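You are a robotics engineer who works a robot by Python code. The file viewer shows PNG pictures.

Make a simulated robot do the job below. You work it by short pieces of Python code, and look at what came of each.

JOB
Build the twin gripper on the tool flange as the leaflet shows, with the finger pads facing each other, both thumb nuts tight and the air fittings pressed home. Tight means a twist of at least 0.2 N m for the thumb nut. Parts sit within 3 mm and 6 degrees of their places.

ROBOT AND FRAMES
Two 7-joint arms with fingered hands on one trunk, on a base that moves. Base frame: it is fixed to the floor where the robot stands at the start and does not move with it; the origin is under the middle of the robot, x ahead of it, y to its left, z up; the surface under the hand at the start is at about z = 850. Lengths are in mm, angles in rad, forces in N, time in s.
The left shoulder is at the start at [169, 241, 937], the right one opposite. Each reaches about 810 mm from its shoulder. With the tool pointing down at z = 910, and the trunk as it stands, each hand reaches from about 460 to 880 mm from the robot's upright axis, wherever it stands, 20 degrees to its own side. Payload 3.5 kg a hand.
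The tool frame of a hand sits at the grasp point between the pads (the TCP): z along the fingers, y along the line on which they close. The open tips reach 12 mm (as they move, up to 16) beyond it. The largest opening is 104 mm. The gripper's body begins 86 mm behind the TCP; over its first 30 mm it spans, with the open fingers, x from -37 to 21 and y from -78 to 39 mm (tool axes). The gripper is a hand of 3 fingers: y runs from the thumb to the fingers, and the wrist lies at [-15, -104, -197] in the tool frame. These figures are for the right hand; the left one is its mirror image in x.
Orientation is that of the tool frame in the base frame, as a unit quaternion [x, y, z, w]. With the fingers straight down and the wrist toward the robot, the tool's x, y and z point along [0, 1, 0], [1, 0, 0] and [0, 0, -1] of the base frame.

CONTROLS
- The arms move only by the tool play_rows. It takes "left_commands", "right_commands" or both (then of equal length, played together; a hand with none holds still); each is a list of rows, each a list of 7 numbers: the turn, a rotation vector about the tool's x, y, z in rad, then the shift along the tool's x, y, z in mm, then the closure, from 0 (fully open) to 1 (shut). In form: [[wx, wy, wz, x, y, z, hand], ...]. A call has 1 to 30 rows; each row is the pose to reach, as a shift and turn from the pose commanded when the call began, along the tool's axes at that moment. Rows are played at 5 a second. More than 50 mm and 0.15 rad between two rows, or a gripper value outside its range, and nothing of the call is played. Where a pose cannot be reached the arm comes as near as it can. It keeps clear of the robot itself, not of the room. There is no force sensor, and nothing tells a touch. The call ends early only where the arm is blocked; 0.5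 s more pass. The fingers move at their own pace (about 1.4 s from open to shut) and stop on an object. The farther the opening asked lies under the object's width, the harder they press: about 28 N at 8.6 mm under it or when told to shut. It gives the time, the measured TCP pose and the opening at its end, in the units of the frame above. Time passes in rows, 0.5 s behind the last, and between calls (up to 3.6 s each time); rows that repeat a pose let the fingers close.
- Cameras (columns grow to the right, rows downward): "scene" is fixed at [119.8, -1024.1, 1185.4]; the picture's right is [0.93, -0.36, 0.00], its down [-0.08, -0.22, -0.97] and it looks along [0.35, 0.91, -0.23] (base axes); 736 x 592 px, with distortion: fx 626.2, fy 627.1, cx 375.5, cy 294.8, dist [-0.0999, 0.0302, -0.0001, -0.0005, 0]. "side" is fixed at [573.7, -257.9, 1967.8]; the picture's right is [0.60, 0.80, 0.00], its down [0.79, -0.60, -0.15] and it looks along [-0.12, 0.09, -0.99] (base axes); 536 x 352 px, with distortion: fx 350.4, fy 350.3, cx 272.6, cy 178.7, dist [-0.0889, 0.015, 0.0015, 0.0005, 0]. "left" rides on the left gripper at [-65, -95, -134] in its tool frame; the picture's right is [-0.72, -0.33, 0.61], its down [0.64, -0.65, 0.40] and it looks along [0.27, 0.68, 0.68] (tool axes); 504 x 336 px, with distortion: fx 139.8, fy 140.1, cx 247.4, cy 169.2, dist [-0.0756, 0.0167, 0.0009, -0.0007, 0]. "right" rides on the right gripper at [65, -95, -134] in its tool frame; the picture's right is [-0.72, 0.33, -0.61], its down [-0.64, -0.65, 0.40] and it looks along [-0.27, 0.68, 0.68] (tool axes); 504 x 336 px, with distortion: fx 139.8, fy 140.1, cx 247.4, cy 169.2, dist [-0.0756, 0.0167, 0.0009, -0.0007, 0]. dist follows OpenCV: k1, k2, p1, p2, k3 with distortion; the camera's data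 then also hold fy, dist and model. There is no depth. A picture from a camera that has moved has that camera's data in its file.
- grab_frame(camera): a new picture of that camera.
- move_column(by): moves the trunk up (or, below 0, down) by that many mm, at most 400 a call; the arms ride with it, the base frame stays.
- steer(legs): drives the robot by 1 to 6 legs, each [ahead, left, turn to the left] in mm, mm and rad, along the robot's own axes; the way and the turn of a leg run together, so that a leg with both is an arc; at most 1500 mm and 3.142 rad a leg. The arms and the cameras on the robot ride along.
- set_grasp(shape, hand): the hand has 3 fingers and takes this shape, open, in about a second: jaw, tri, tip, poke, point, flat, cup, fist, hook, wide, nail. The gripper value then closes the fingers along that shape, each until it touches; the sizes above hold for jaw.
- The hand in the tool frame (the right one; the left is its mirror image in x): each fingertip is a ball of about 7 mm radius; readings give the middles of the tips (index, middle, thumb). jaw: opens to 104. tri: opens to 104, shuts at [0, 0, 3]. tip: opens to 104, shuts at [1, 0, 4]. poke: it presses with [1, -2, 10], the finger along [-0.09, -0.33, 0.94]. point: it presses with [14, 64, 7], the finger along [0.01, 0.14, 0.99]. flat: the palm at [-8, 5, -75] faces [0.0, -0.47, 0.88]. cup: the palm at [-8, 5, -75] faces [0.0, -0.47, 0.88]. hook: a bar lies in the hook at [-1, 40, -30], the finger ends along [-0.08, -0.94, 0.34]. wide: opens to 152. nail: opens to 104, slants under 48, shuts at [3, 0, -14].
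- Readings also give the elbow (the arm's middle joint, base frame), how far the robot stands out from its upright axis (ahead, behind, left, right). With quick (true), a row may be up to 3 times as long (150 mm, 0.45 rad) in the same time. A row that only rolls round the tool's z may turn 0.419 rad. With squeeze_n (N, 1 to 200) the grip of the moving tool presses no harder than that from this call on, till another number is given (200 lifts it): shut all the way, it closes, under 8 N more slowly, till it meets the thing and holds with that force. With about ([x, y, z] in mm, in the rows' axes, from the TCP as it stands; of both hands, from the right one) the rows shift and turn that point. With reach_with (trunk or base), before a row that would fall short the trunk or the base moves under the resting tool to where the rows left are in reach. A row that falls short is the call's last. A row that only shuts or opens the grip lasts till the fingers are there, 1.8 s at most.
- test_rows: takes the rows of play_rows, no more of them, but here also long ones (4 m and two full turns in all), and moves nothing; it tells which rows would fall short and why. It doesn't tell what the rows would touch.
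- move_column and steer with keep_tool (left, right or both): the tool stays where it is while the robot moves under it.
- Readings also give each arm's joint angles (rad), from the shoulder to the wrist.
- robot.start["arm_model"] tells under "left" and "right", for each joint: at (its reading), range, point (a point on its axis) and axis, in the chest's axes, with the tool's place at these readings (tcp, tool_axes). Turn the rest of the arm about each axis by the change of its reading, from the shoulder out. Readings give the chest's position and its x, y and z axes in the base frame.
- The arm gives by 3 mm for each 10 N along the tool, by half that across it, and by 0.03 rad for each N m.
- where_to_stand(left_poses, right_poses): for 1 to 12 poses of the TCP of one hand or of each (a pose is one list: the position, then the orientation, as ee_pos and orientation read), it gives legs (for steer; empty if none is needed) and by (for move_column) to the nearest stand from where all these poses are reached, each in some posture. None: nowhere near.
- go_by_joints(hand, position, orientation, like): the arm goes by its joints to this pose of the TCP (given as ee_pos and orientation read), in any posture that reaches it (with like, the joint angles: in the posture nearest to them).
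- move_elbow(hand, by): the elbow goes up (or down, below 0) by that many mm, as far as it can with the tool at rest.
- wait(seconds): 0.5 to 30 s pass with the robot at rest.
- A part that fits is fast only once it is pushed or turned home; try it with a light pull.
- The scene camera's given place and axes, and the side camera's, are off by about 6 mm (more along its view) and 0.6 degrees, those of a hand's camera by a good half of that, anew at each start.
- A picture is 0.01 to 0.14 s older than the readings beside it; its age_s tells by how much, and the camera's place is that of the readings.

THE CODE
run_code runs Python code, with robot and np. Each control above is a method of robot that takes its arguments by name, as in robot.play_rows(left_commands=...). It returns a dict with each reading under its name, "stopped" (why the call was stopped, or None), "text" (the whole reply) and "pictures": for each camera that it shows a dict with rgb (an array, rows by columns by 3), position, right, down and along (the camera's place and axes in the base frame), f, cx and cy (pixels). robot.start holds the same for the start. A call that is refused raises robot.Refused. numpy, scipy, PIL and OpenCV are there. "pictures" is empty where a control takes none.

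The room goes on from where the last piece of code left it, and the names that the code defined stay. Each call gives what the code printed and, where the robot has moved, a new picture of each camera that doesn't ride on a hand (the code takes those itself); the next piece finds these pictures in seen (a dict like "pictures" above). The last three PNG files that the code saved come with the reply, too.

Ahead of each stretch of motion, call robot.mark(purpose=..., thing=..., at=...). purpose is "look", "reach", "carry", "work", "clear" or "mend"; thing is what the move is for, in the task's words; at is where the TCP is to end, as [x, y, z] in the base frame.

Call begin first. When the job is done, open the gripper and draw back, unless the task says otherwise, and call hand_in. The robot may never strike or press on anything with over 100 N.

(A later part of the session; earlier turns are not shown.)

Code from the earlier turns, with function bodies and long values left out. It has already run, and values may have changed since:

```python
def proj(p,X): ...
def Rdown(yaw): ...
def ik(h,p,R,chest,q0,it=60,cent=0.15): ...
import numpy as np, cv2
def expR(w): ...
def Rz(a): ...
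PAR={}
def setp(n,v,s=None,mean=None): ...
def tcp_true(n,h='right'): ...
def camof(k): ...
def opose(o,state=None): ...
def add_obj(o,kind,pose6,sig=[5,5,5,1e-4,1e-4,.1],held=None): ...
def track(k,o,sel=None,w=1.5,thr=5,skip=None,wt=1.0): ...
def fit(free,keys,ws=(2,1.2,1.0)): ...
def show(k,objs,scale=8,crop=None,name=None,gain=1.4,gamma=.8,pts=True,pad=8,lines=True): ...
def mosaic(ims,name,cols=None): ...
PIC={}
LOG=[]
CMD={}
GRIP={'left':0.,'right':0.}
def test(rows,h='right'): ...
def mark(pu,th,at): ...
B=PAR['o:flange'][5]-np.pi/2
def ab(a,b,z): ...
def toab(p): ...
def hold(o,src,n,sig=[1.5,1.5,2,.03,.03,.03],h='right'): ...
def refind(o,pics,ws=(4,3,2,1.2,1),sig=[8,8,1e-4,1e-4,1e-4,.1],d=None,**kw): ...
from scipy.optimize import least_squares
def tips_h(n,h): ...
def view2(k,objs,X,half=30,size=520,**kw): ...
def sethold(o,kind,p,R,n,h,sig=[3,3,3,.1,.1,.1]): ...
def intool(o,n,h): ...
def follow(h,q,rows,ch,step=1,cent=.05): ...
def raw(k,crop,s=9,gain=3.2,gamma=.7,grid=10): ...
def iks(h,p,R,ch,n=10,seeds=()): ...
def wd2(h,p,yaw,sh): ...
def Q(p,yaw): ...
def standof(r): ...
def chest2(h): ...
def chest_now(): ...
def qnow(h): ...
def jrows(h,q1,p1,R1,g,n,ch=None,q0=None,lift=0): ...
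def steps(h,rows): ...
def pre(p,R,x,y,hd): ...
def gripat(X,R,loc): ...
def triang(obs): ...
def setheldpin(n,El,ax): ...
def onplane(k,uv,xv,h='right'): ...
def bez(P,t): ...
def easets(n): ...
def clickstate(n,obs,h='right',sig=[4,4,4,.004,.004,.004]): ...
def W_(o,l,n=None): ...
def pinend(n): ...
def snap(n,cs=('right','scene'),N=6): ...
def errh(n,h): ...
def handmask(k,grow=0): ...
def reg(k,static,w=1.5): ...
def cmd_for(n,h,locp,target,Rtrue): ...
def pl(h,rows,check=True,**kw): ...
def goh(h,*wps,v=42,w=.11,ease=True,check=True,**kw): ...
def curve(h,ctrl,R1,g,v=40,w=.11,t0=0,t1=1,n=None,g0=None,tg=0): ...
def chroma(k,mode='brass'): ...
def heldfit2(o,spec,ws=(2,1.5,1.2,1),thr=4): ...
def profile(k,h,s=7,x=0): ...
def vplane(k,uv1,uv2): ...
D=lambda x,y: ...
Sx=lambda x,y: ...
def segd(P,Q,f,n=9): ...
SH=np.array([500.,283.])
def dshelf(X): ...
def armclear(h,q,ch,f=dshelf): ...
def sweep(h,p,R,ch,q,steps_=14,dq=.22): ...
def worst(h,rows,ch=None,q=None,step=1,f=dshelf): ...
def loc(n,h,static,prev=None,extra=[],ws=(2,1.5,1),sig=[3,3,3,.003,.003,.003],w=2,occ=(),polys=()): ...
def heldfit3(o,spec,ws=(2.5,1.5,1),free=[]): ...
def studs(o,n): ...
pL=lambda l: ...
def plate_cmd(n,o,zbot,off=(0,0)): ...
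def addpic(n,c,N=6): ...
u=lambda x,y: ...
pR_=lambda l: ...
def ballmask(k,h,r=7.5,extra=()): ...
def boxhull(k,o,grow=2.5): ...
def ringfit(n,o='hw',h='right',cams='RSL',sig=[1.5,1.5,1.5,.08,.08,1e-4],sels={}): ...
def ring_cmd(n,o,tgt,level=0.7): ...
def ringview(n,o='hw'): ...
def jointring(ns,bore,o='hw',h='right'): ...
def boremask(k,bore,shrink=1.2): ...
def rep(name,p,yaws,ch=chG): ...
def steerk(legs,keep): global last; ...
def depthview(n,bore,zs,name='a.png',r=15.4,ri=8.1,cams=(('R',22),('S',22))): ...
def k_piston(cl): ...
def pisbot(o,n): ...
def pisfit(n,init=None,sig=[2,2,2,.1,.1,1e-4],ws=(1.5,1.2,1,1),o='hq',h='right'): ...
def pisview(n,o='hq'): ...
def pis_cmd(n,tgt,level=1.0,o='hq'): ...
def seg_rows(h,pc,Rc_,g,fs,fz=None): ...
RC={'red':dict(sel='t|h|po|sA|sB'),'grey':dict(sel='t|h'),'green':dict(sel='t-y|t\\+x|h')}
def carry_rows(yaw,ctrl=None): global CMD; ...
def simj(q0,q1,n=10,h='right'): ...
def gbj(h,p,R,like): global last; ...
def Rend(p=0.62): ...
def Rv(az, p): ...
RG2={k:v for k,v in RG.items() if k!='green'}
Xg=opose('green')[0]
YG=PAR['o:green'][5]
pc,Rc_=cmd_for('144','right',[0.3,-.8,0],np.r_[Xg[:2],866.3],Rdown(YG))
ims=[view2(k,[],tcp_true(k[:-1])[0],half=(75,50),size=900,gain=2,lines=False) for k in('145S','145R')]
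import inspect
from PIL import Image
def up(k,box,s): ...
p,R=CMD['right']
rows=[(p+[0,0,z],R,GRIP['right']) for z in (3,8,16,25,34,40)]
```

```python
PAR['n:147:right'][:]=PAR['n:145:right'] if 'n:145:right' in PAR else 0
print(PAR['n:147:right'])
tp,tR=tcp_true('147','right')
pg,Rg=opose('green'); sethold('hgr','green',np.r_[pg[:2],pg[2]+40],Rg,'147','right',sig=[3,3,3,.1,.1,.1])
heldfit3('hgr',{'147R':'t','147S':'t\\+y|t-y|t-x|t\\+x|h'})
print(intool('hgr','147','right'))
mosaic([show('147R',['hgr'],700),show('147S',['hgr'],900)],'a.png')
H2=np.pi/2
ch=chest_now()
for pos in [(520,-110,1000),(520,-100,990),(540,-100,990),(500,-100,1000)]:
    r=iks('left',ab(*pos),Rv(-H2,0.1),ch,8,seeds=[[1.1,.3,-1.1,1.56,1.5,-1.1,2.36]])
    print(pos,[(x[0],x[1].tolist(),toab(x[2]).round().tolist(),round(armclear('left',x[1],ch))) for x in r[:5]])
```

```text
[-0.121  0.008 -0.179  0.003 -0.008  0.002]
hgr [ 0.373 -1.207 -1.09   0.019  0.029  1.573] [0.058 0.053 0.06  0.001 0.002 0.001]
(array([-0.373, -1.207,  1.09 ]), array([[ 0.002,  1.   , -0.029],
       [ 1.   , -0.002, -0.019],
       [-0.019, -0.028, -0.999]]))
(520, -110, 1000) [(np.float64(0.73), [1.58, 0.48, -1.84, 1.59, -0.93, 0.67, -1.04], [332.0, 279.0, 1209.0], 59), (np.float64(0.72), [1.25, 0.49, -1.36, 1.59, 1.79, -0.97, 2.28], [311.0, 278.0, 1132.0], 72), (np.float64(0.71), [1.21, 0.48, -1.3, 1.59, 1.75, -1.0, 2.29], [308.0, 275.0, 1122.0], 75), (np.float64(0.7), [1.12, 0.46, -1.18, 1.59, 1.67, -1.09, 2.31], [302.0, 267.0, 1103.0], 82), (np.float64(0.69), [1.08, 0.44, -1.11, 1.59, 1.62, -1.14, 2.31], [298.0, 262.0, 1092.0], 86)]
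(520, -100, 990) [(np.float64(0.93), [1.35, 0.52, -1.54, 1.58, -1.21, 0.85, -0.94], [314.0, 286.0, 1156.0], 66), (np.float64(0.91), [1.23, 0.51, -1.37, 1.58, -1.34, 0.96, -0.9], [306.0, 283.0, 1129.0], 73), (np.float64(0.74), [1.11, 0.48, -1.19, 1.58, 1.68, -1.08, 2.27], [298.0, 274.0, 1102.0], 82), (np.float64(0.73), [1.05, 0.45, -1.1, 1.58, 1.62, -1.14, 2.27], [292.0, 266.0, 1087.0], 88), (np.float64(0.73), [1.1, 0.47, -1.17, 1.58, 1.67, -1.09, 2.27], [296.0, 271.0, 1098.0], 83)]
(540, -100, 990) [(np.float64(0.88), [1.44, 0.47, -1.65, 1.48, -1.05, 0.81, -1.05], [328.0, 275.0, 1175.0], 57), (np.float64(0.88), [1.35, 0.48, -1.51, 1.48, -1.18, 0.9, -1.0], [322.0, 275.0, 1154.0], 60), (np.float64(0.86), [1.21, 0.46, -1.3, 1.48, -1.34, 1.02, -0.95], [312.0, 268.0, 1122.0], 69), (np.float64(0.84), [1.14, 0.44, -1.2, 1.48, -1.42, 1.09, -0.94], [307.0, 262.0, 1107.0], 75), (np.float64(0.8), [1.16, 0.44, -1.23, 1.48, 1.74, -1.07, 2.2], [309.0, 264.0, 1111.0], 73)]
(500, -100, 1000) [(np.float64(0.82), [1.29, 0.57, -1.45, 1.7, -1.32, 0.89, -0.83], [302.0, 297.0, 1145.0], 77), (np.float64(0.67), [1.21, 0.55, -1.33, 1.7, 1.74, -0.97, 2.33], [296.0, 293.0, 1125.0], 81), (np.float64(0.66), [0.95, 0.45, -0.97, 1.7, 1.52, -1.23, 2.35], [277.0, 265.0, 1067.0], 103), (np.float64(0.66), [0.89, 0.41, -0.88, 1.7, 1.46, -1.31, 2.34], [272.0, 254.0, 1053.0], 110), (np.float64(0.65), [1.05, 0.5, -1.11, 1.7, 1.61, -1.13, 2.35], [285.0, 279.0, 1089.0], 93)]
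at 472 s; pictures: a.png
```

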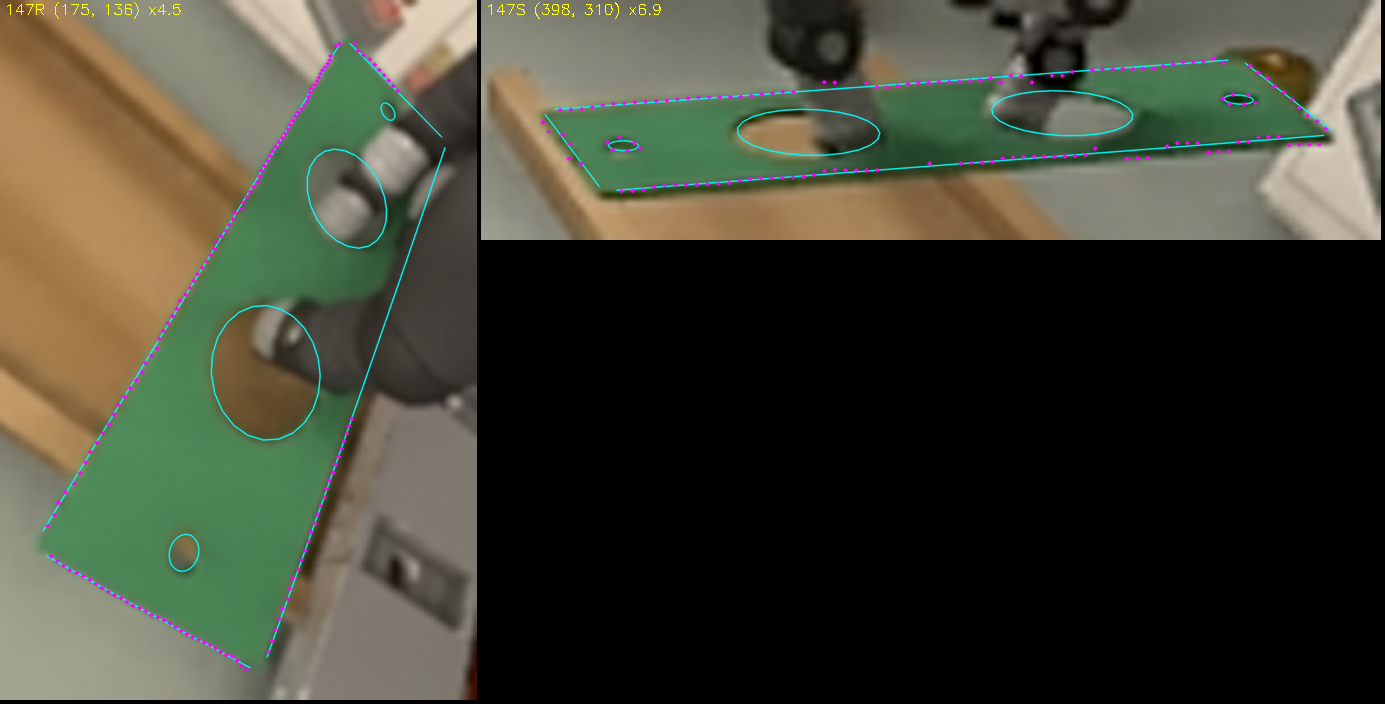

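```python
q0=qnow('left'); RL=Rv(-H2,0.1)
for tgt in [(520,-80,1010),(500,-60,1030)]:
    q1=ik('left',ab(*tgt),RL,ch,[1.1,.44,-1.11,1.59,1.62,-1.14,2.31],40,0)[0]; print(tgt,q1.round(2))
    for t,s in zip(np.linspace(0,1,11),simj(q0,q1,10,'left')): print(s,round(armclear('left',q0+(q1-q0)*t,ch)))
print(SH)
Rr1=Rdown(B+H2)
rowsR=curve('right',[CMD['right'][0]+[0,0,70],ab(560,-160,1000),ab(520,-220,1000)],Rr1,GRIP['right'],v=25,w=.09,t0=.12,t1=1)
print(len(rowsR),steps('right',rowsR),test(rowsR))
for r,f in zip(rowsR[::2],follow('right',qnow('right'),rowsR,ch,2)): print(toab(r[0]).round(),f[0].round(2),round(f[1],1),round(f[2],2),toab(f[3]).round())
```

```text
(520, -80, 1010) [ 1.08  0.51 -1.08  1.62  1.67 -1.17  2.27]
([284.0, 293.0, 1001.0], 0.0, -0.7, [-81.0, 374.0, 1190.0]) 171
([303.0, 298.0, 1006.0], 0.14, -0.56, [-44.0, 397.0, 1214.0]) 142
([330.0, 290.0, 1011.0], 0.26, -0.42, [-2.0, 413.0, 1230.0]) 108
([362.0, 271.0, 1014.0], 0.38, -0.28, [44.0, 421.0, 1238.0]) 72
([397.0, 240.0, 1015.0], 0.51, -0.15, [92.0, 423.0, 1237.0]) 37
([430.0, 198.0, 1014.0], 0.65, -0.03, [138.0, 416.0, 1228.0]) 23
([459.0, 149.0, 1012.0], 0.8, 0.08, [181.0, 402.0, 1211.0]) 26
([483.0, 93.0, 1009.0], 0.97, 0.19, [220.0, 382.0, 1188.0]) 25
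([501.0, 35.0, 1008.0], 1.15, 0.3, [251.0, 354.0, 1160.0]) 44
([514.0, -23.0, 1008.0], 1.32, 0.46, [274.0, 320.0, 1130.0]) 60
([520.0, -80.0, 1010.0], 1.47, 1.36, [290.0, 282.0, 1099.0]) 81
(500, -60, 1030) [ 1.08  0.6  -1.05  1.74  1.7  -1.19  2.32]
([284.0, 293.0, 1001.0], 0.0, -0.7, [-81.0, 374.0, 1190.0]) 171
([301.0, 294.0, 1007.0], 0.14, -0.56, [-47.0, 396.0, 1214.0]) 145
([325.0, 285.0, 1014.0], 0.27, -0.41, [-7.0, 411.0, 1230.0]) 114
([353.0, 265.0, 1018.0], 0.39, -0.28, [36.0, 420.0, 1238.0]) 81
([384.0, 234.0, 1020.0], 0.52, -0.15, [80.0, 423.0, 1238.0]) 50
([413.0, 195.0, 1021.0], 0.66, -0.03, [124.0, 419.0, 1230.0]) 36
([440.0, 148.0, 1021.0], 0.82, 0.08, [166.0, 408.0, 1215.0]) 40
([462.0, 97.0, 1021.0], 0.99, 0.19, [203.0, 391.0, 1193.0]) 34
([480.0, 43.0, 1023.0], 1.16, 0.3, [234.0, 368.0, 1167.0]) 50
([492.0, -10.0, 1026.0], 1.32, 0.47, [258.0, 339.0, 1138.0]) 63
([500.0, -60.0, 1030.0], 1.47, 1.36, [275.0, 305.0, 1107.0]) 78
[495. 287.]
21 (np.float64(10.777944842766868), np.float64(0.0875020891071202)) True
[618. -79. 911.] [ 0.94  0.16 -0.99  1.5   0.21 -1.55  1.05] 0.0 0.45 [ 390. -340. 1052.]
[616. -84. 932.] [ 1.01  0.2  -1.05  1.56  0.3  -1.59  1.1 ] 0.0 0.41 [ 403. -352. 1069.]
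[609. -93. 950.] [ 1.08  0.32 -1.11  1.67  0.46 -1.52  1.02] 0.0 0.49 [ 414. -384. 1089.]
[ 600. -106.  965.] [ 1.15  0.44 -1.16  1.76  0.62 -1.42  0.91] 0.0 0.59 [ 418. -418. 1108.]
[ 589. -121.  976.] [ 1.19  0.55 -1.19  1.84  0.76 -1.31  0.77] 0.0 0.68 [ 417. -449. 1126.]
[ 577. -137.  984.] [ 1.22  0.65 -1.2   1.89  0.91 -1.22  0.59] 0.0 0.63 [ 411. -476. 1139.]
[ 565. -154.  990.] [ 1.24  0.74 -1.2   1.92  1.07 -1.14  0.38] 0.0 0.59 [ 403. -500. 1149.]
[ 553. -171.  995.] [ 1.25  0.81 -1.19  1.93  1.24 -1.09  0.13] 0.0 0.58 [ 394. -518. 1157.]
[ 541. -189.  998.] [ 1.24  0.87 -1.18  1.93  1.41 -1.08 -0.13] 0.0 0.59 [ 385. -533. 1162.]
[ 529. -207. 1000.] [ 1.23  0.91 -1.15  1.91  1.57 -1.11 -0.39] 0.0 0.6 [ 377. -544. 1164.]
[ 520. -220. 1000.] [ 1.22  0.94 -1.13  1.9   1.68 -1.16 -0.57] 0.0 0.62 [ 372. -550. 1164.]
at 472 s; pictures: scene, side
```

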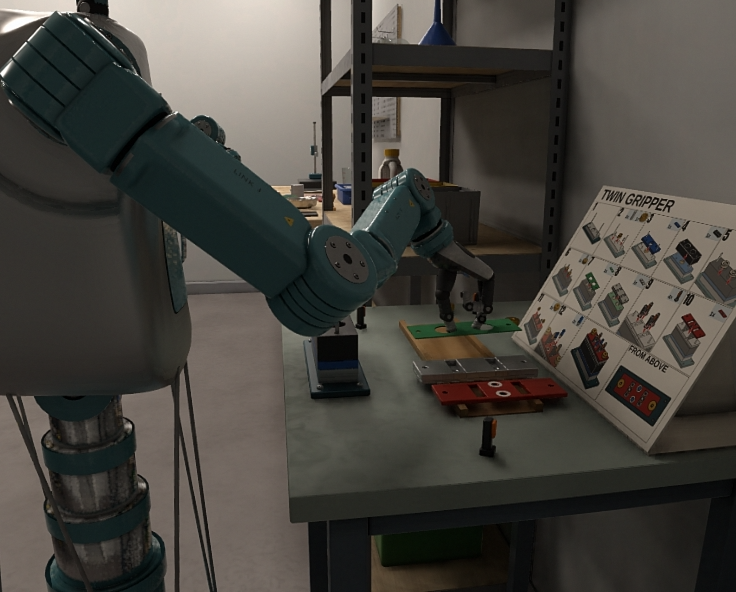

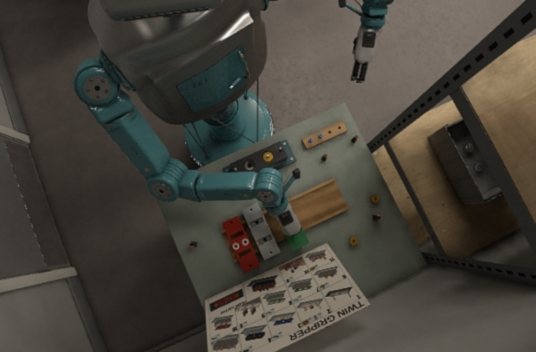

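```python
tgt=(470,-70,1020)
q1=ik('left',ab(*tgt),RL,ch,[1.05,.55,-1.05,1.75,1.65,-1.19,2.35],40,0)[0]; print(q1.round(2),[round(armclear('left',q0+(q1-q0)*t,ch)) for t in np.linspace(0,1,11)])
rowsR=curve('right',[CMD['right'][0]+[0,0,70],ab(560,-160,1000),ab(500,-220,1000)],Rr1,GRIP['right'],v=25,w=.09,t0=.12,t1=1)
mark('mend','green gasket to the left hand (tong for the fallen piston)',ab(500,-220,1000))
pl('right',rowsR,squeeze_n=2)
snap('148',('right','scene'))
PAR['n:148:right'][:]=PAR['n:147:right']
heldfit3('hgr',{'148R':'t'})
mosaic([show('148R',['hgr'],700),show('148S',['hgr'],900,pad=30)],'a.png')
```

```text
[ 1.01  0.63 -1.04  1.87  1.63 -1.16  2.4 ] [171, 147, 118, 88, 63, 54, 61, 57, 72, 85, 98]
t=477.0 stop=None pos=[ 442.  -321.9 1001.7] yaw=1.356 tilt=[ 0.002 -0.   ] gap=23.8 tips=[[0.5, 19.2, 4.2], [-9.6, -3.9, -47.8], [0.0, -18.8, 3.4]]
  q=[0.845, 0.785, -0.632, 1.99, 1.471, -1.456, -0.517] elbow=[232.6, -588.9, 1089.2] chest=[67.2, -137.7, 1242.5] base=[27.9, -136.2, -0.054]
  read-cmd=[ 0.3 -0.6  1.7] rot=[-0.    -0.002 -0.   ]
  TEXT: right joints allow a turn about the tool's z of: [1.571, -2.793]
hgr [ 1.032 -0.661 -1.11   0.006  0.098  1.568] [1.018 0.585 2.295 0.029 0.043 0.03 ]
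at 477 s; pictures: scene, side, a.png
```

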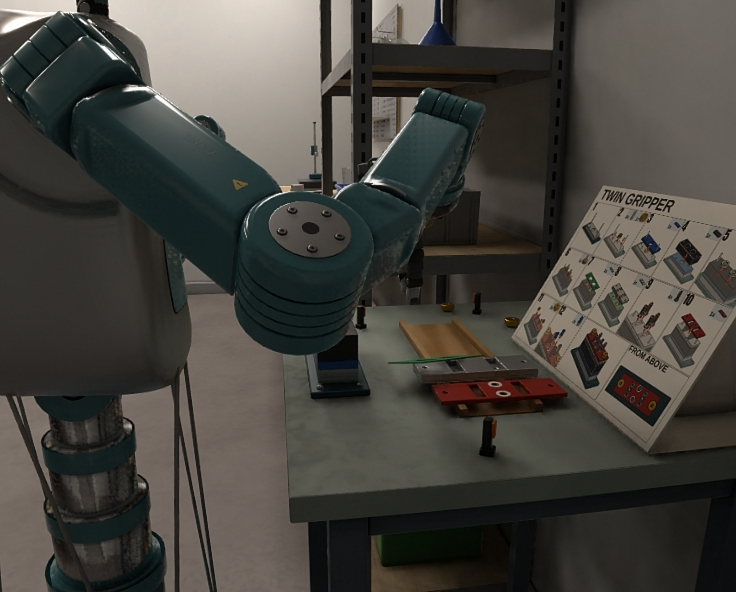

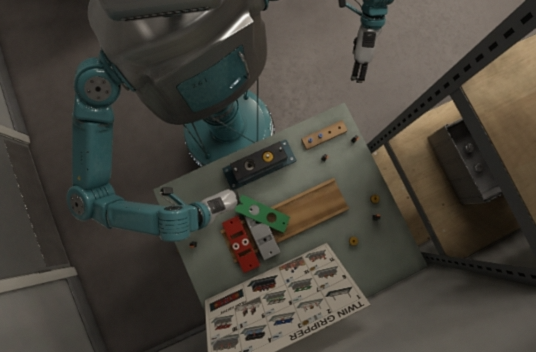

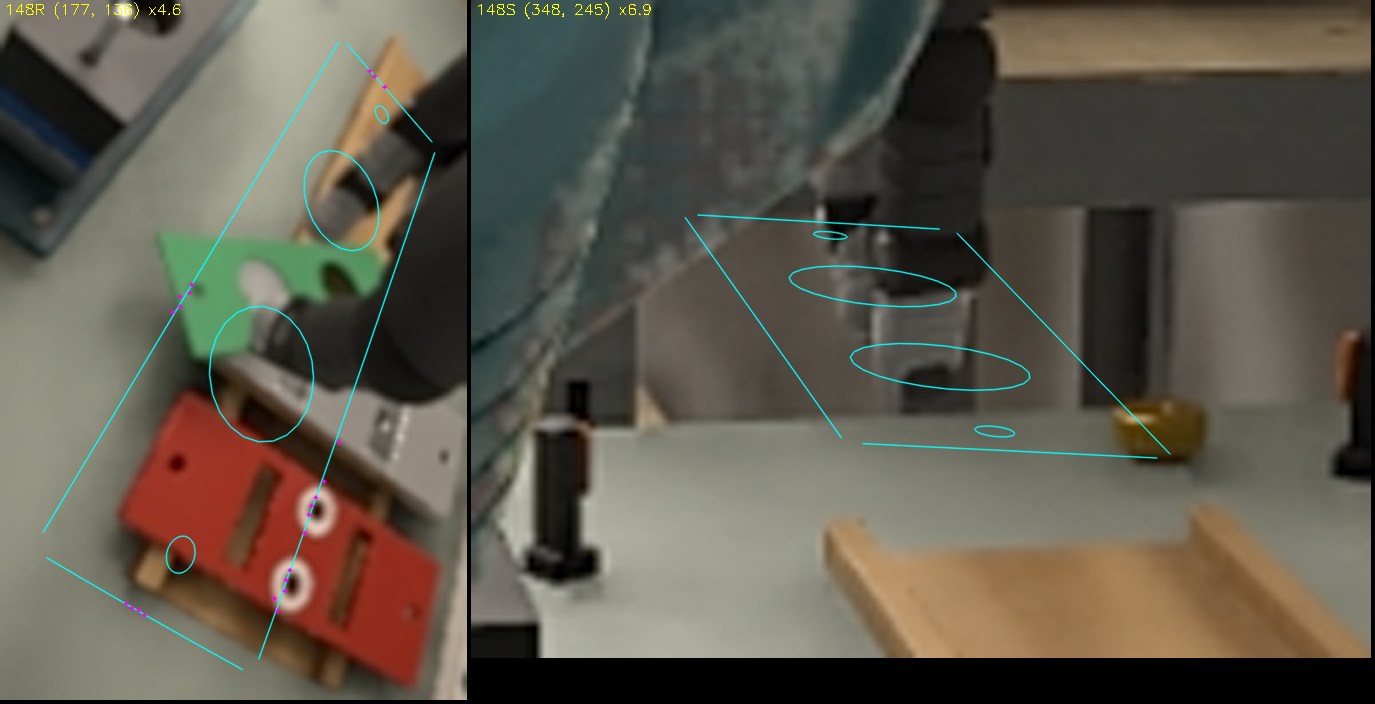

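```python
addpic('148','side') if 'addpic' in globals() else None
print([k for k in PIC if k.startswith('148')])
mosaic([raw('148R',(170,130,310,300),5,1.8),raw('148S',(370,330,580,420),5,2.0)],'a.png')
mosaic([raw('148D',(210,170,310,280),9,1.8)],'b.png')
```

```text
['148R', '148S', '148D']
at 477 s; pictures: a.png, b.png
```

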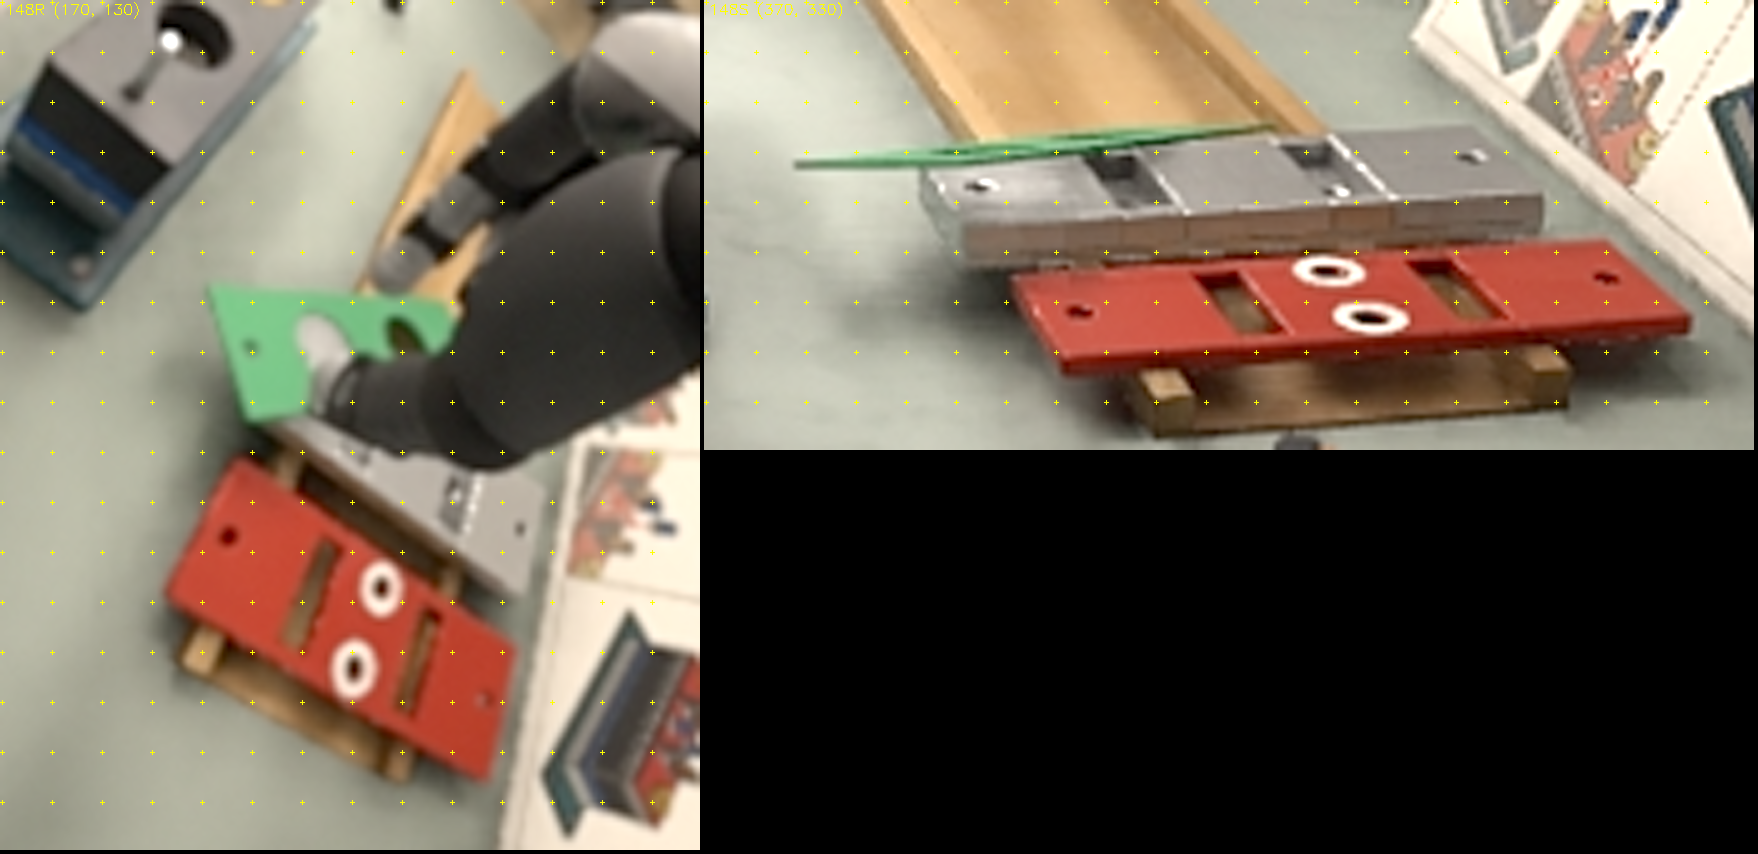

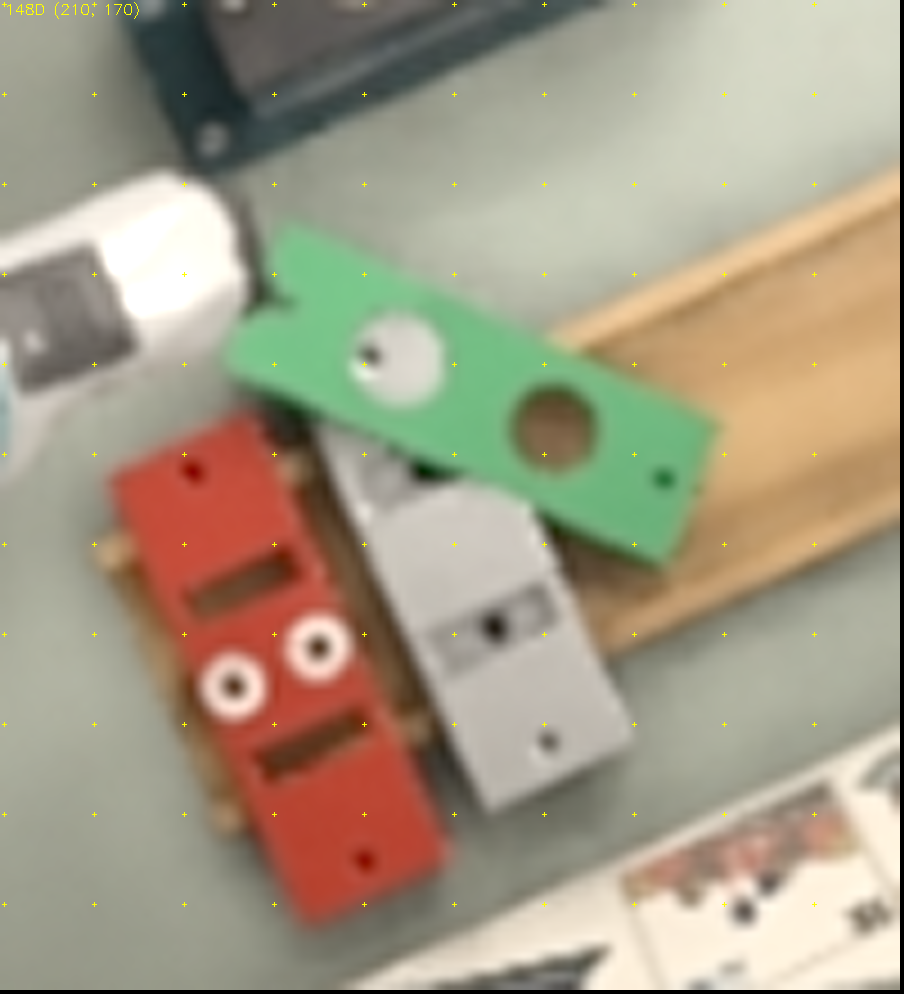

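```python
c1=triang([('148D',(241.5,194)),('148R',(211.5,186.5))]); c2=triang([('148D',(234.5,210)),('148R',(219,213.5))]); print(toab(c1),toab(c2))
obs=[('148D',(-85,28),(241.5,194)),('148D',(-85,-28),(234.5,210)),('148D',(85,28),(289.7,216.5)),('148D',(85,-28),(284,232.7)),('148D',(-30,0),(253.7,209.7)),('148D',(30,0),(271,217.3)),('148D',(73,0),(283.3,222.7)),
 ('148R',(-85,28),(211.5,186.5)),('148R',(-85,-28),(219,213.5)),('148R',(-73,0),(219.7,198.7)),('148S',(-85,28),(388,362.3))]
def res(v):
    R=expR([v[3],v[4],0])@Rz(v[5]); return np.concatenate([proj(camof(k),v[:3]+R@[x,y,0])[0]-uv for k,(x,y),uv in obs[:-1]])
r=least_squares(res,np.r_[ab(560,-140,880),0,0,.55]); print(r.x,r.fun.round(1))
add_obj('gtmp','green',r.x,[3,3,3,.05,.05,.05])
loc('148','right',RG2 if False else {'red':dict(skip='b|v|i'),'flange':dict(sel='zzz')} if False else {'red':dict(skip='b|v|i')},prev='147')
handmask('148R')
for k in ('148R','148D','148S'): track(k,'gtmp',w=2,sel='t|c|h')
fit(['o:gtmp'],[(k,'gtmp') for k in ('148R','148D','148S')],ws=(2,1.5,1)); p,R=opose('gtmp'); print(PAR['o:gtmp'],toab(p),R.round(3))
for x in (-85,85):
    for y in (28,-28): print(x,y,toab(p+R@[x,y,0]).round(1))
mosaic([show(k,['gtmp','grey','red'],620) for k in ('148R','148D','148S')],'a.png')
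```

```text
[ 480.8 -174.1  891.1] [ 518.  -213.6  900.6]
[ 519.418 -256.087  877.935   -0.276    0.094    0.52 ] [-0.  -0.  -0.2  0.2  0.2 -0.1 -0.4 -0.1  0.3 -0.3  0.2  0.   0.1  0.2 -0.2 -0.3  0.1 -0.2  0.1  0.4]
true 148 right [ 442.03 -321.35  998.82] true-cmd [ 0.29  0.   -1.18] [ 0.004 -0.012 -0.001] n [ 0.456  0.141 -2.71   0.003 -0.008  0.   ] sd [0.36 0.41 0.69]
[ 519.324 -256.437  877.886   -0.282    0.077    0.524] [ 562.  -140.1  877.9] [[ 0.858 -0.508  0.076]
 [ 0.471  0.837  0.278]
 [-0.205 -0.203  0.958]]
-85 28 [ 480.4 -174.8  889.6]
-85 -28 [ 518.1 -214.6  901. ]
85 28 [605.8 -65.5 854.8]
85 -28 [ 643.6 -105.3  866.2]
at 477 s; pictures: a.png
```

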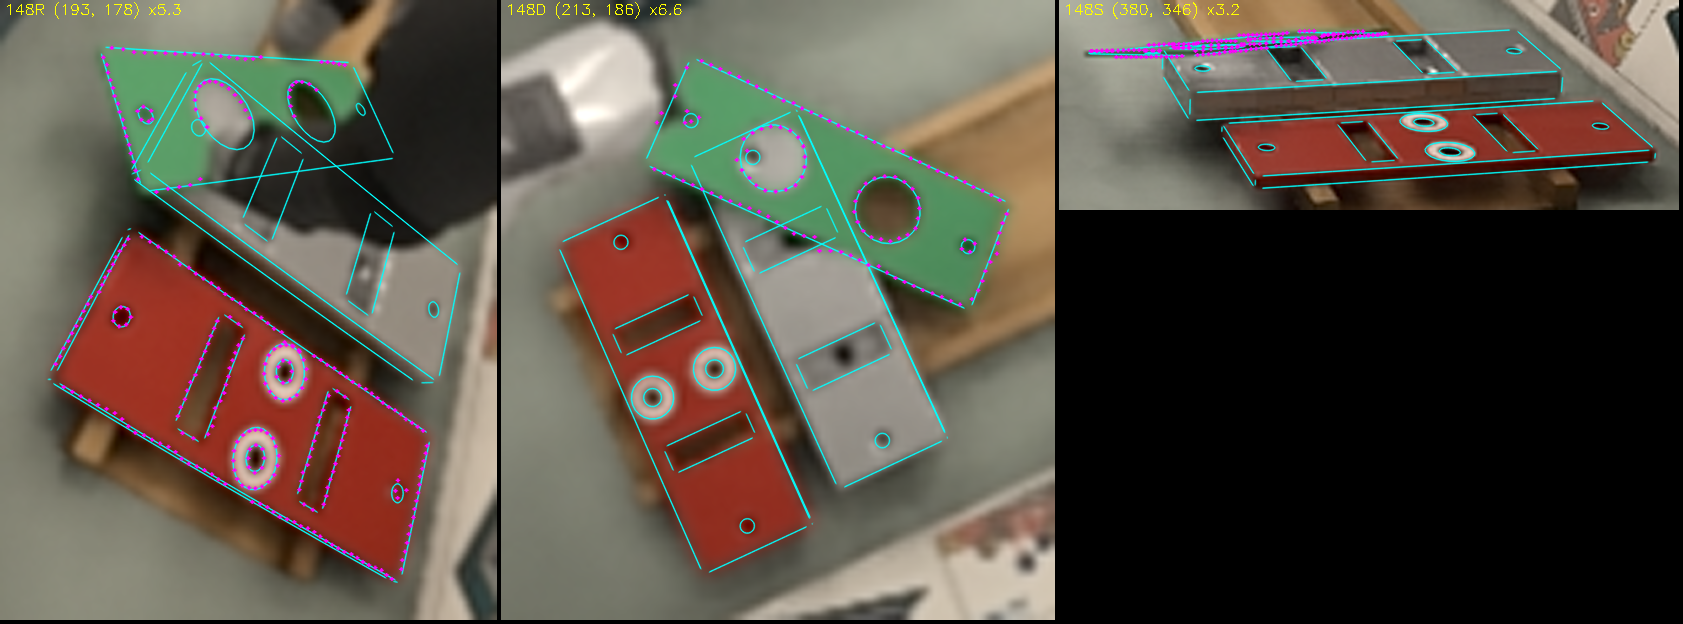

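```python
for o in ('red','grey'):
    refind(o,['148R','148S','148D']) if False else None
    p,R=opose(o); print(o,toab(p).round(1),PAR['o:'+o][5]-B,[toab(p+R@[x,y,0]).round(1).tolist() for x in (-85,0,85) for y in (28,-28)])
# earlier picks of red in the log
for i,(c,r) in enumerate(LOG):
    p=toab(c[0])
    if abs(p[0]-615)<25 and p[1]<-215 and p[2]<885 and c[1][2,2]<-.95: print(i,round(r['time'],1),p.round(1),round(np.arctan2(c[1][1,1],c[1][0,1]),2),r['right_finger_gap'],r['right_fingertips'])
print(RC,RG2)
```

```text
red [ 617.4 -242.5  869.9] -0.0016031098468204663 [[532.5, -214.3, 869.9], [532.4, -270.3, 869.9], [617.5, -214.5, 869.9], [617.4, -270.5, 869.9], [702.5, -214.6, 869.9], [702.4, -270.6, 869.9]]
grey [ 607.7 -168.2  877.4] 0.0007881691482500286 [[522.7, -140.3, 877.4], [522.8, -196.3, 877.4], [607.7, -140.2, 877.4], [607.8, -196.2, 877.4], [692.7, -140.2, 877.4], [692.8, -196.2, 877.4]]
31 79.3 [ 611.2 -250.5  869.2] 1.37 58.1 [[8.8, 35.9, 3.7], [-8.9, 35.9, 3.3], [-0.1, -37.4, 2.3]]
32 80.2 [ 611.2 -250.5  869.2] 1.37 51.9 [[9.4, 30.1, 4.4], [-9.2, 29.9, 3.6], [-0.1, -37.4, 2.3]]
34 83.1 [ 610.5 -251.7  876.5] 1.37 39.4 [[8.7, 25.9, 3.8], [-8.6, 25.7, 2.6], [-0.6, -31.1, 2.9]]
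35 84.4 [ 610.5 -251.7  876.5] 1.37 65.5 [[9.1, 40.1, 4.3], [-9.2, 40.7, 3.6], [0.0, -42.9, 3.3]]
36 85.7 [ 610.9 -256.7  865.4] 1.36 62.2 [[9.7, 39.0, 4.0], [-8.9, 38.4, 3.3], [0.7, -38.2, 3.0]]
37 86.8 [ 610.9 -256.7  865.4] 1.36 50.7 [[9.1, 31.9, 3.2], [-8.2, 33.4, 3.9], [0.1, -33.3, 3.2]]
{'red': {'sel': 't|h|po|sA|sB'}, 'grey': {'sel': 't|h'}, 'green': {'sel': 't-y|t\\+x|h'}} {'black': {'sel': 't\\+x|t-y|t\\+y|c'}, 'flange': {'sel': 'Bt'}, 'grey': {'sel': 't|h|s'}, 'holder': {'sel': 't'}}
at 477 s; pictures: none, as the robot has not moved
```

```python
mark('mend','red cover (tong for the fallen piston)',ab(617,-244,895))
last=robot.set_grasp(shape='tri',hand='right'); GRIP['right']=0
cp,cR=cmd_for('148','right',[0,0,0],ab(617.4,-244,893),Rdown(B+H2))
rows=curve('right',[ab(600,-244,975),cp],cR,.39,v=32)
pl('right',rows)
snap('149',('right','scene','side'))
loc('149','right',{'red':dict(sel='t|h|po|sA|sB'),'grey':dict(sel='t-y|t\\+x|h\\+')},prev='148')
print(toab(tcp_true('149','right')[0]),[toab(x).round(1) for x in tips_h('149','right')])
mosaic([view2('149R',['red','grey','gtmp'],ab(617,-243,870),half=80,size=800),view2('149S',['red','grey'],ab(617,-243,880),half=70,size=800)],'a.png')
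```

```text
t=479.9 stop=None pos=[ 550.2 -369.7  894.3] yaw=1.358 tilt=[-0.015 -0.004] gap=64.0 tips=[[7.9, 38.4, 4.0], [-9.4, 39.5, 3.9], [-0.1, -40.3, 2.2]]
  q=[0.923, 0.571, -0.709, 1.251, 1.426, -1.386, -1.063] elbow=[273.6, -537.9, 1077.9] chest=[67.2, -137.8, 1242.5] base=[27.9, -136.2, -0.054]
  read-cmd=[-0.9  0.1  0.1] rot=[-0.001  0.003  0.001]
  TEXT: right joints allow a turn about the tool's z of: [3.84, -0.873]
true 149 right [ 550.04 -369.29  895.02] true-cmd [-1.02  0.49  0.84] [ 0.001 -0.006  0.   ] n [-1.     0.625  1.246  0.002 -0.008 -0.001] sd [0.1  0.11 0.18]
[ 616.  -243.8  895. ] [array([ 608.1, -205.4,  890.9]), array([ 625.4, -204.3,  890.9]), array([ 616.1, -284.1,  893. ])]
at 480 s; pictures: scene, side, a.png
```

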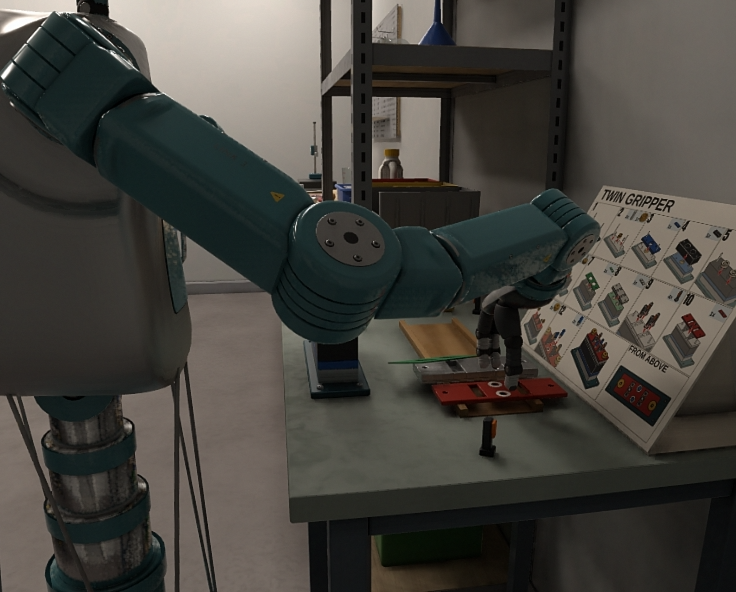

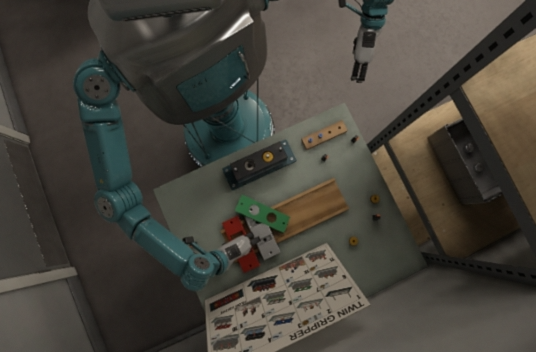

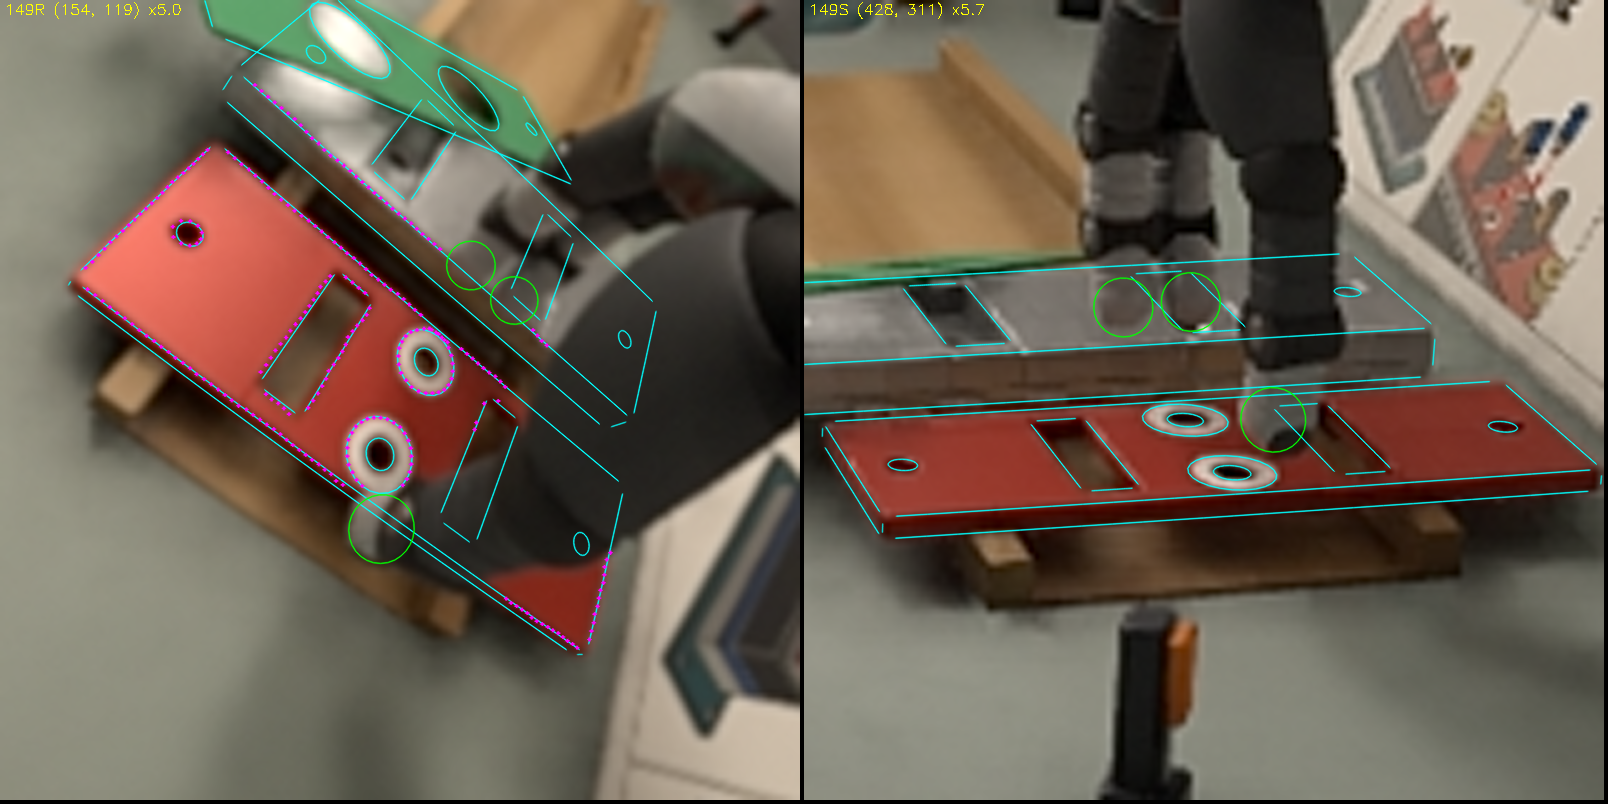

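```python
Rt=Rdown(B+H2); rows=[]
for b_,z in ((-244.5,887),(-245,879),(-246,872),(-247.5,868),(-248,866.8)):
    cp,cR=cmd_for('149','right',[0,0,0],ab(617.4,b_,z),Rt); rows.append((cp,cR,.39))
rows.append((cp,cR,.52))
mark('mend','red cover (tong for the fallen piston)',cp)
pl('right',rows,squeeze_n=14)
snap('150',('right','scene'))
loc('150','right',{'grey':dict(sel='t-y|t\\+x|t-x|h')},prev='149',sig=[1,1,1,.002,.002,.002])
hold('hred','red','150',sig=[5,5,3,.05,.05,.05]); heldfit3('hred',{'150R':'t|h|po|sA|sB','150S':'t|h|po|sA|sB'},ws=(4,3,2,1.2))
print(intool('hred','150','right'))
mosaic([view2('150R',['hred','grey'],ab(617,-243,870),half=80,size=800),view2('150S',['hred','grey'],ab(617,-243,880),half=70,size=800)],'a.png')
```

```text
t=482.1 stop=None pos=[ 553.5 -373.2  872.1] yaw=1.354 tilt=[0.008 0.019] gap=52.0 tips=[[8.4, 33.7, 3.7], [-9.0, 34.1, 3.3], [0.0, -31.7, 3.4]]
  q=[0.885, 0.562, -0.693, 1.201, 1.435, -1.333, -1.147] elbow=[271.1, -538.0, 1067.8] chest=[67.6, -136.8, 1242.2] base=[27.9, -136.2, -0.054]
  read-cmd=[2.  1.  6.1] rot=[ 0.021 -0.014 -0.002]
  TEXT: right joints allow a turn about the tool's z of: [3.665, -0.698]
true 150 right [ 552.71 -373.6   873.12] true-cmd [1.19 0.57 7.17] [ 0.022 -0.023 -0.002] n [-0.906 -0.146  0.548  0.002 -0.008 -0.001] sd [0.28 0.77 0.64]
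hred [-2.165  4.897 -3.314 -0.024  0.013  0.001]
hred [-1.769  2.006 -2.928 -0.028  0.014  0.01 ] [0.068 0.085 0.065 0.002 0.001 0.001]
(array([1.769, 2.006, 2.928]), array([[-1.   ,  0.01 , -0.014],
       [ 0.009,  1.   ,  0.028],
       [ 0.014,  0.027, -1.   ]]))
at 482 s; pictures: scene, side, a.png
```

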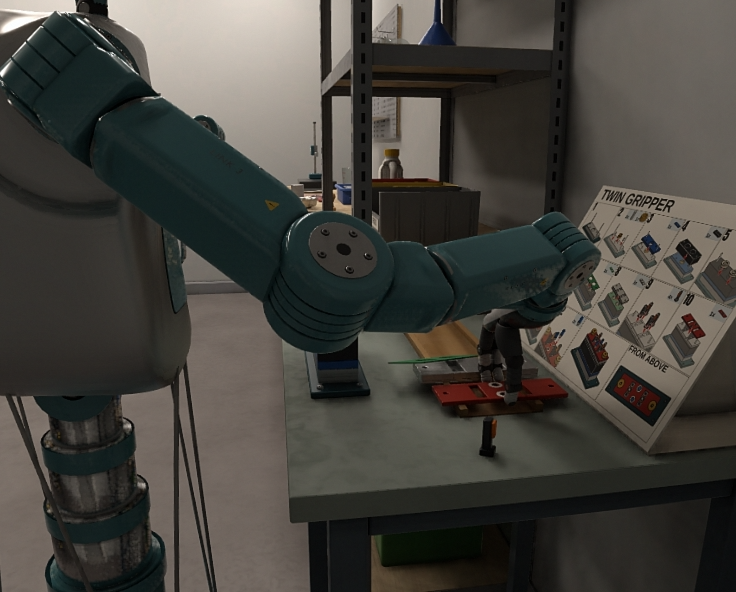

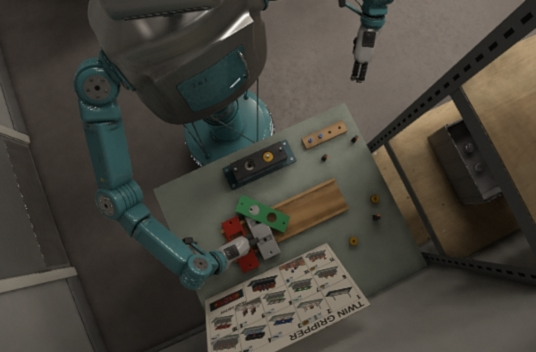

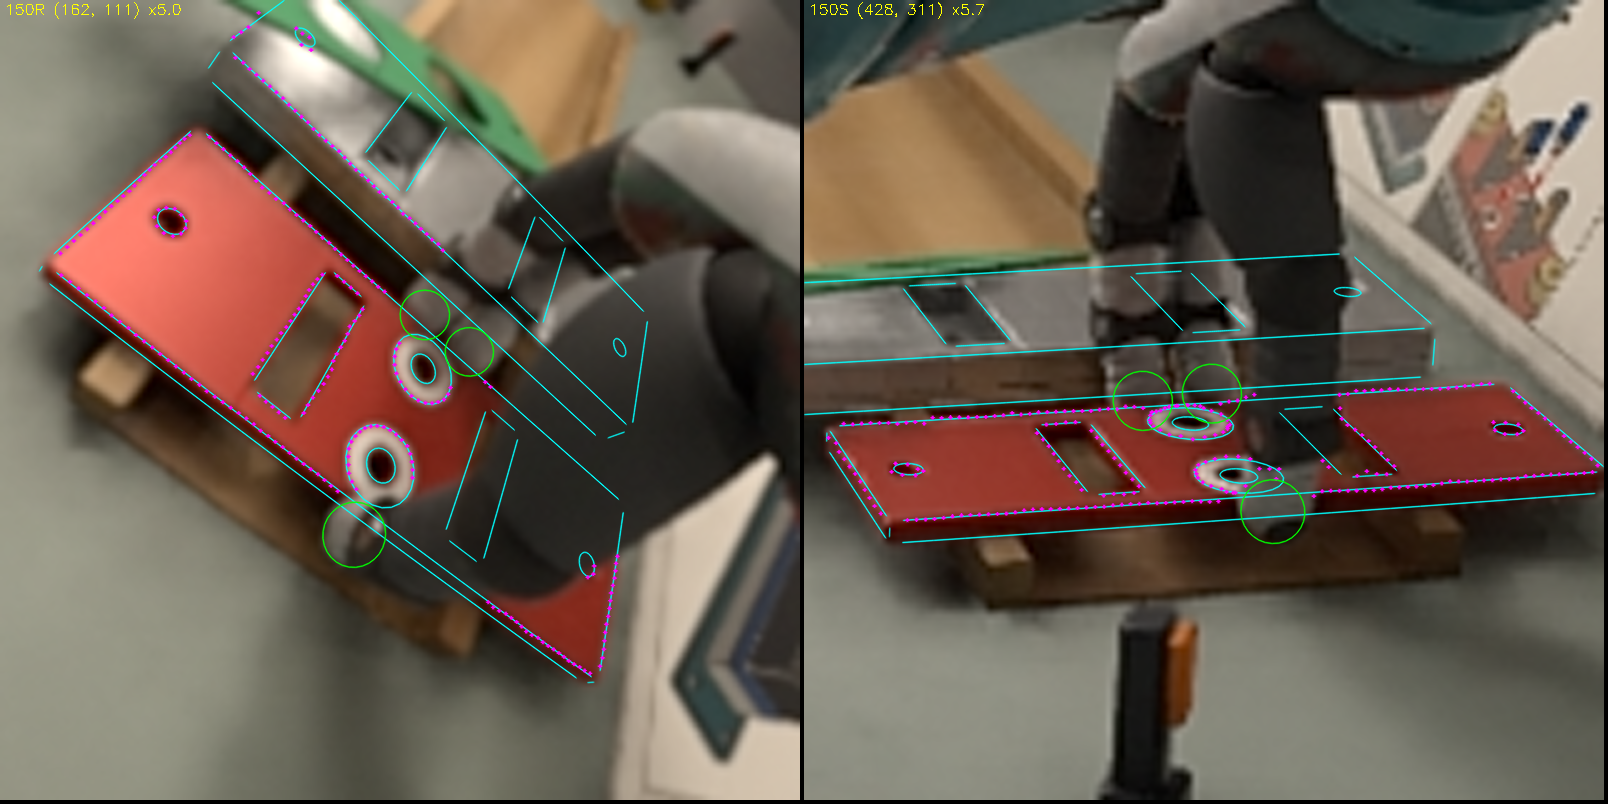

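```python
rows=[]
for b_,z,g in ((-250,872,.52),(-254,872.5,.52),(-257,872.5,.52),(-257,872,.41),(-257.2,869,.41),(-257.2,866.6,.41),(-257.2,866.6,.41),(-257.2,866.6,.52)):
    cp,cR=cmd_for('149','right',[0,0,0],ab(617.4,b_,z),Rt); rows.append((cp,cR,g))
pl('right',rows,squeeze_n=14)
snap('151',('right','scene'))
loc('151','right',{'grey':dict(sel='t-y|t\\+x|t-x|h')},prev='149',sig=[1,1,1,.002,.002,.002])
pr,Rr_=opose('red'); sethold('hred','red',ab(618,-256,869.9),Rr_,'151','right',sig=[5,5,3,.05,.05,.05]); heldfit3('hred',{'151R':'t|h|po|sA|sB','151S':'t|h|po|sA|sB'},ws=(4,3,2,1.2))
print(intool('hred','151','right'),toab(opose('hred','151')[0]))
mosaic([view2('151R',['hred','grey'],ab(617,-250,870),half=80,size=800),view2('151S',['hred','grey'],ab(617,-250,880),half=70,size=800)],'a.png')
```

```text
t=485.7 stop=None pos=[ 549.1 -383.8  867.1] yaw=1.356 tilt=[-0.002 -0.002] gap=50.6 tips=[[9.4, 33.7, 4.0], [-8.0, 33.4, 4.1], [0.2, -33.2, 3.1]]
  q=[0.881, 0.572, -0.696, 1.192, 1.429, -1.342, -1.155] elbow=[265.4, -536.0, 1067.1] chest=[66.7, -137.4, 1241.9] base=[27.9, -136.2, -0.054]
  read-cmd=[-0.5 -0.6  1.3] rot=[-0.001 -0.004  0.   ]
  TEXT: right joints allow a turn about the tool's z of: [3.84, -0.698]
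true 151 right [ 548.85 -383.88  867.27] true-cmd [-0.7  -0.72  1.51] [ 0.002 -0.013 -0.001] n [-1.26  -0.003  0.684  0.002 -0.008 -0.001] sd [0.32 0.78 0.6 ]
hred [-1.141  0.787  2.936 -0.006  0.006  0.011] [0.058 0.083 0.06  0.002 0.001 0.001]
(array([ 1.141,  0.787, -2.936]), array([[-1.   ,  0.011, -0.006],
       [ 0.011,  1.   ,  0.006],
       [ 0.007,  0.006, -1.   ]])) [ 616.8 -257.5  870.2]
at 486 s; pictures: scene, side, a.png
```

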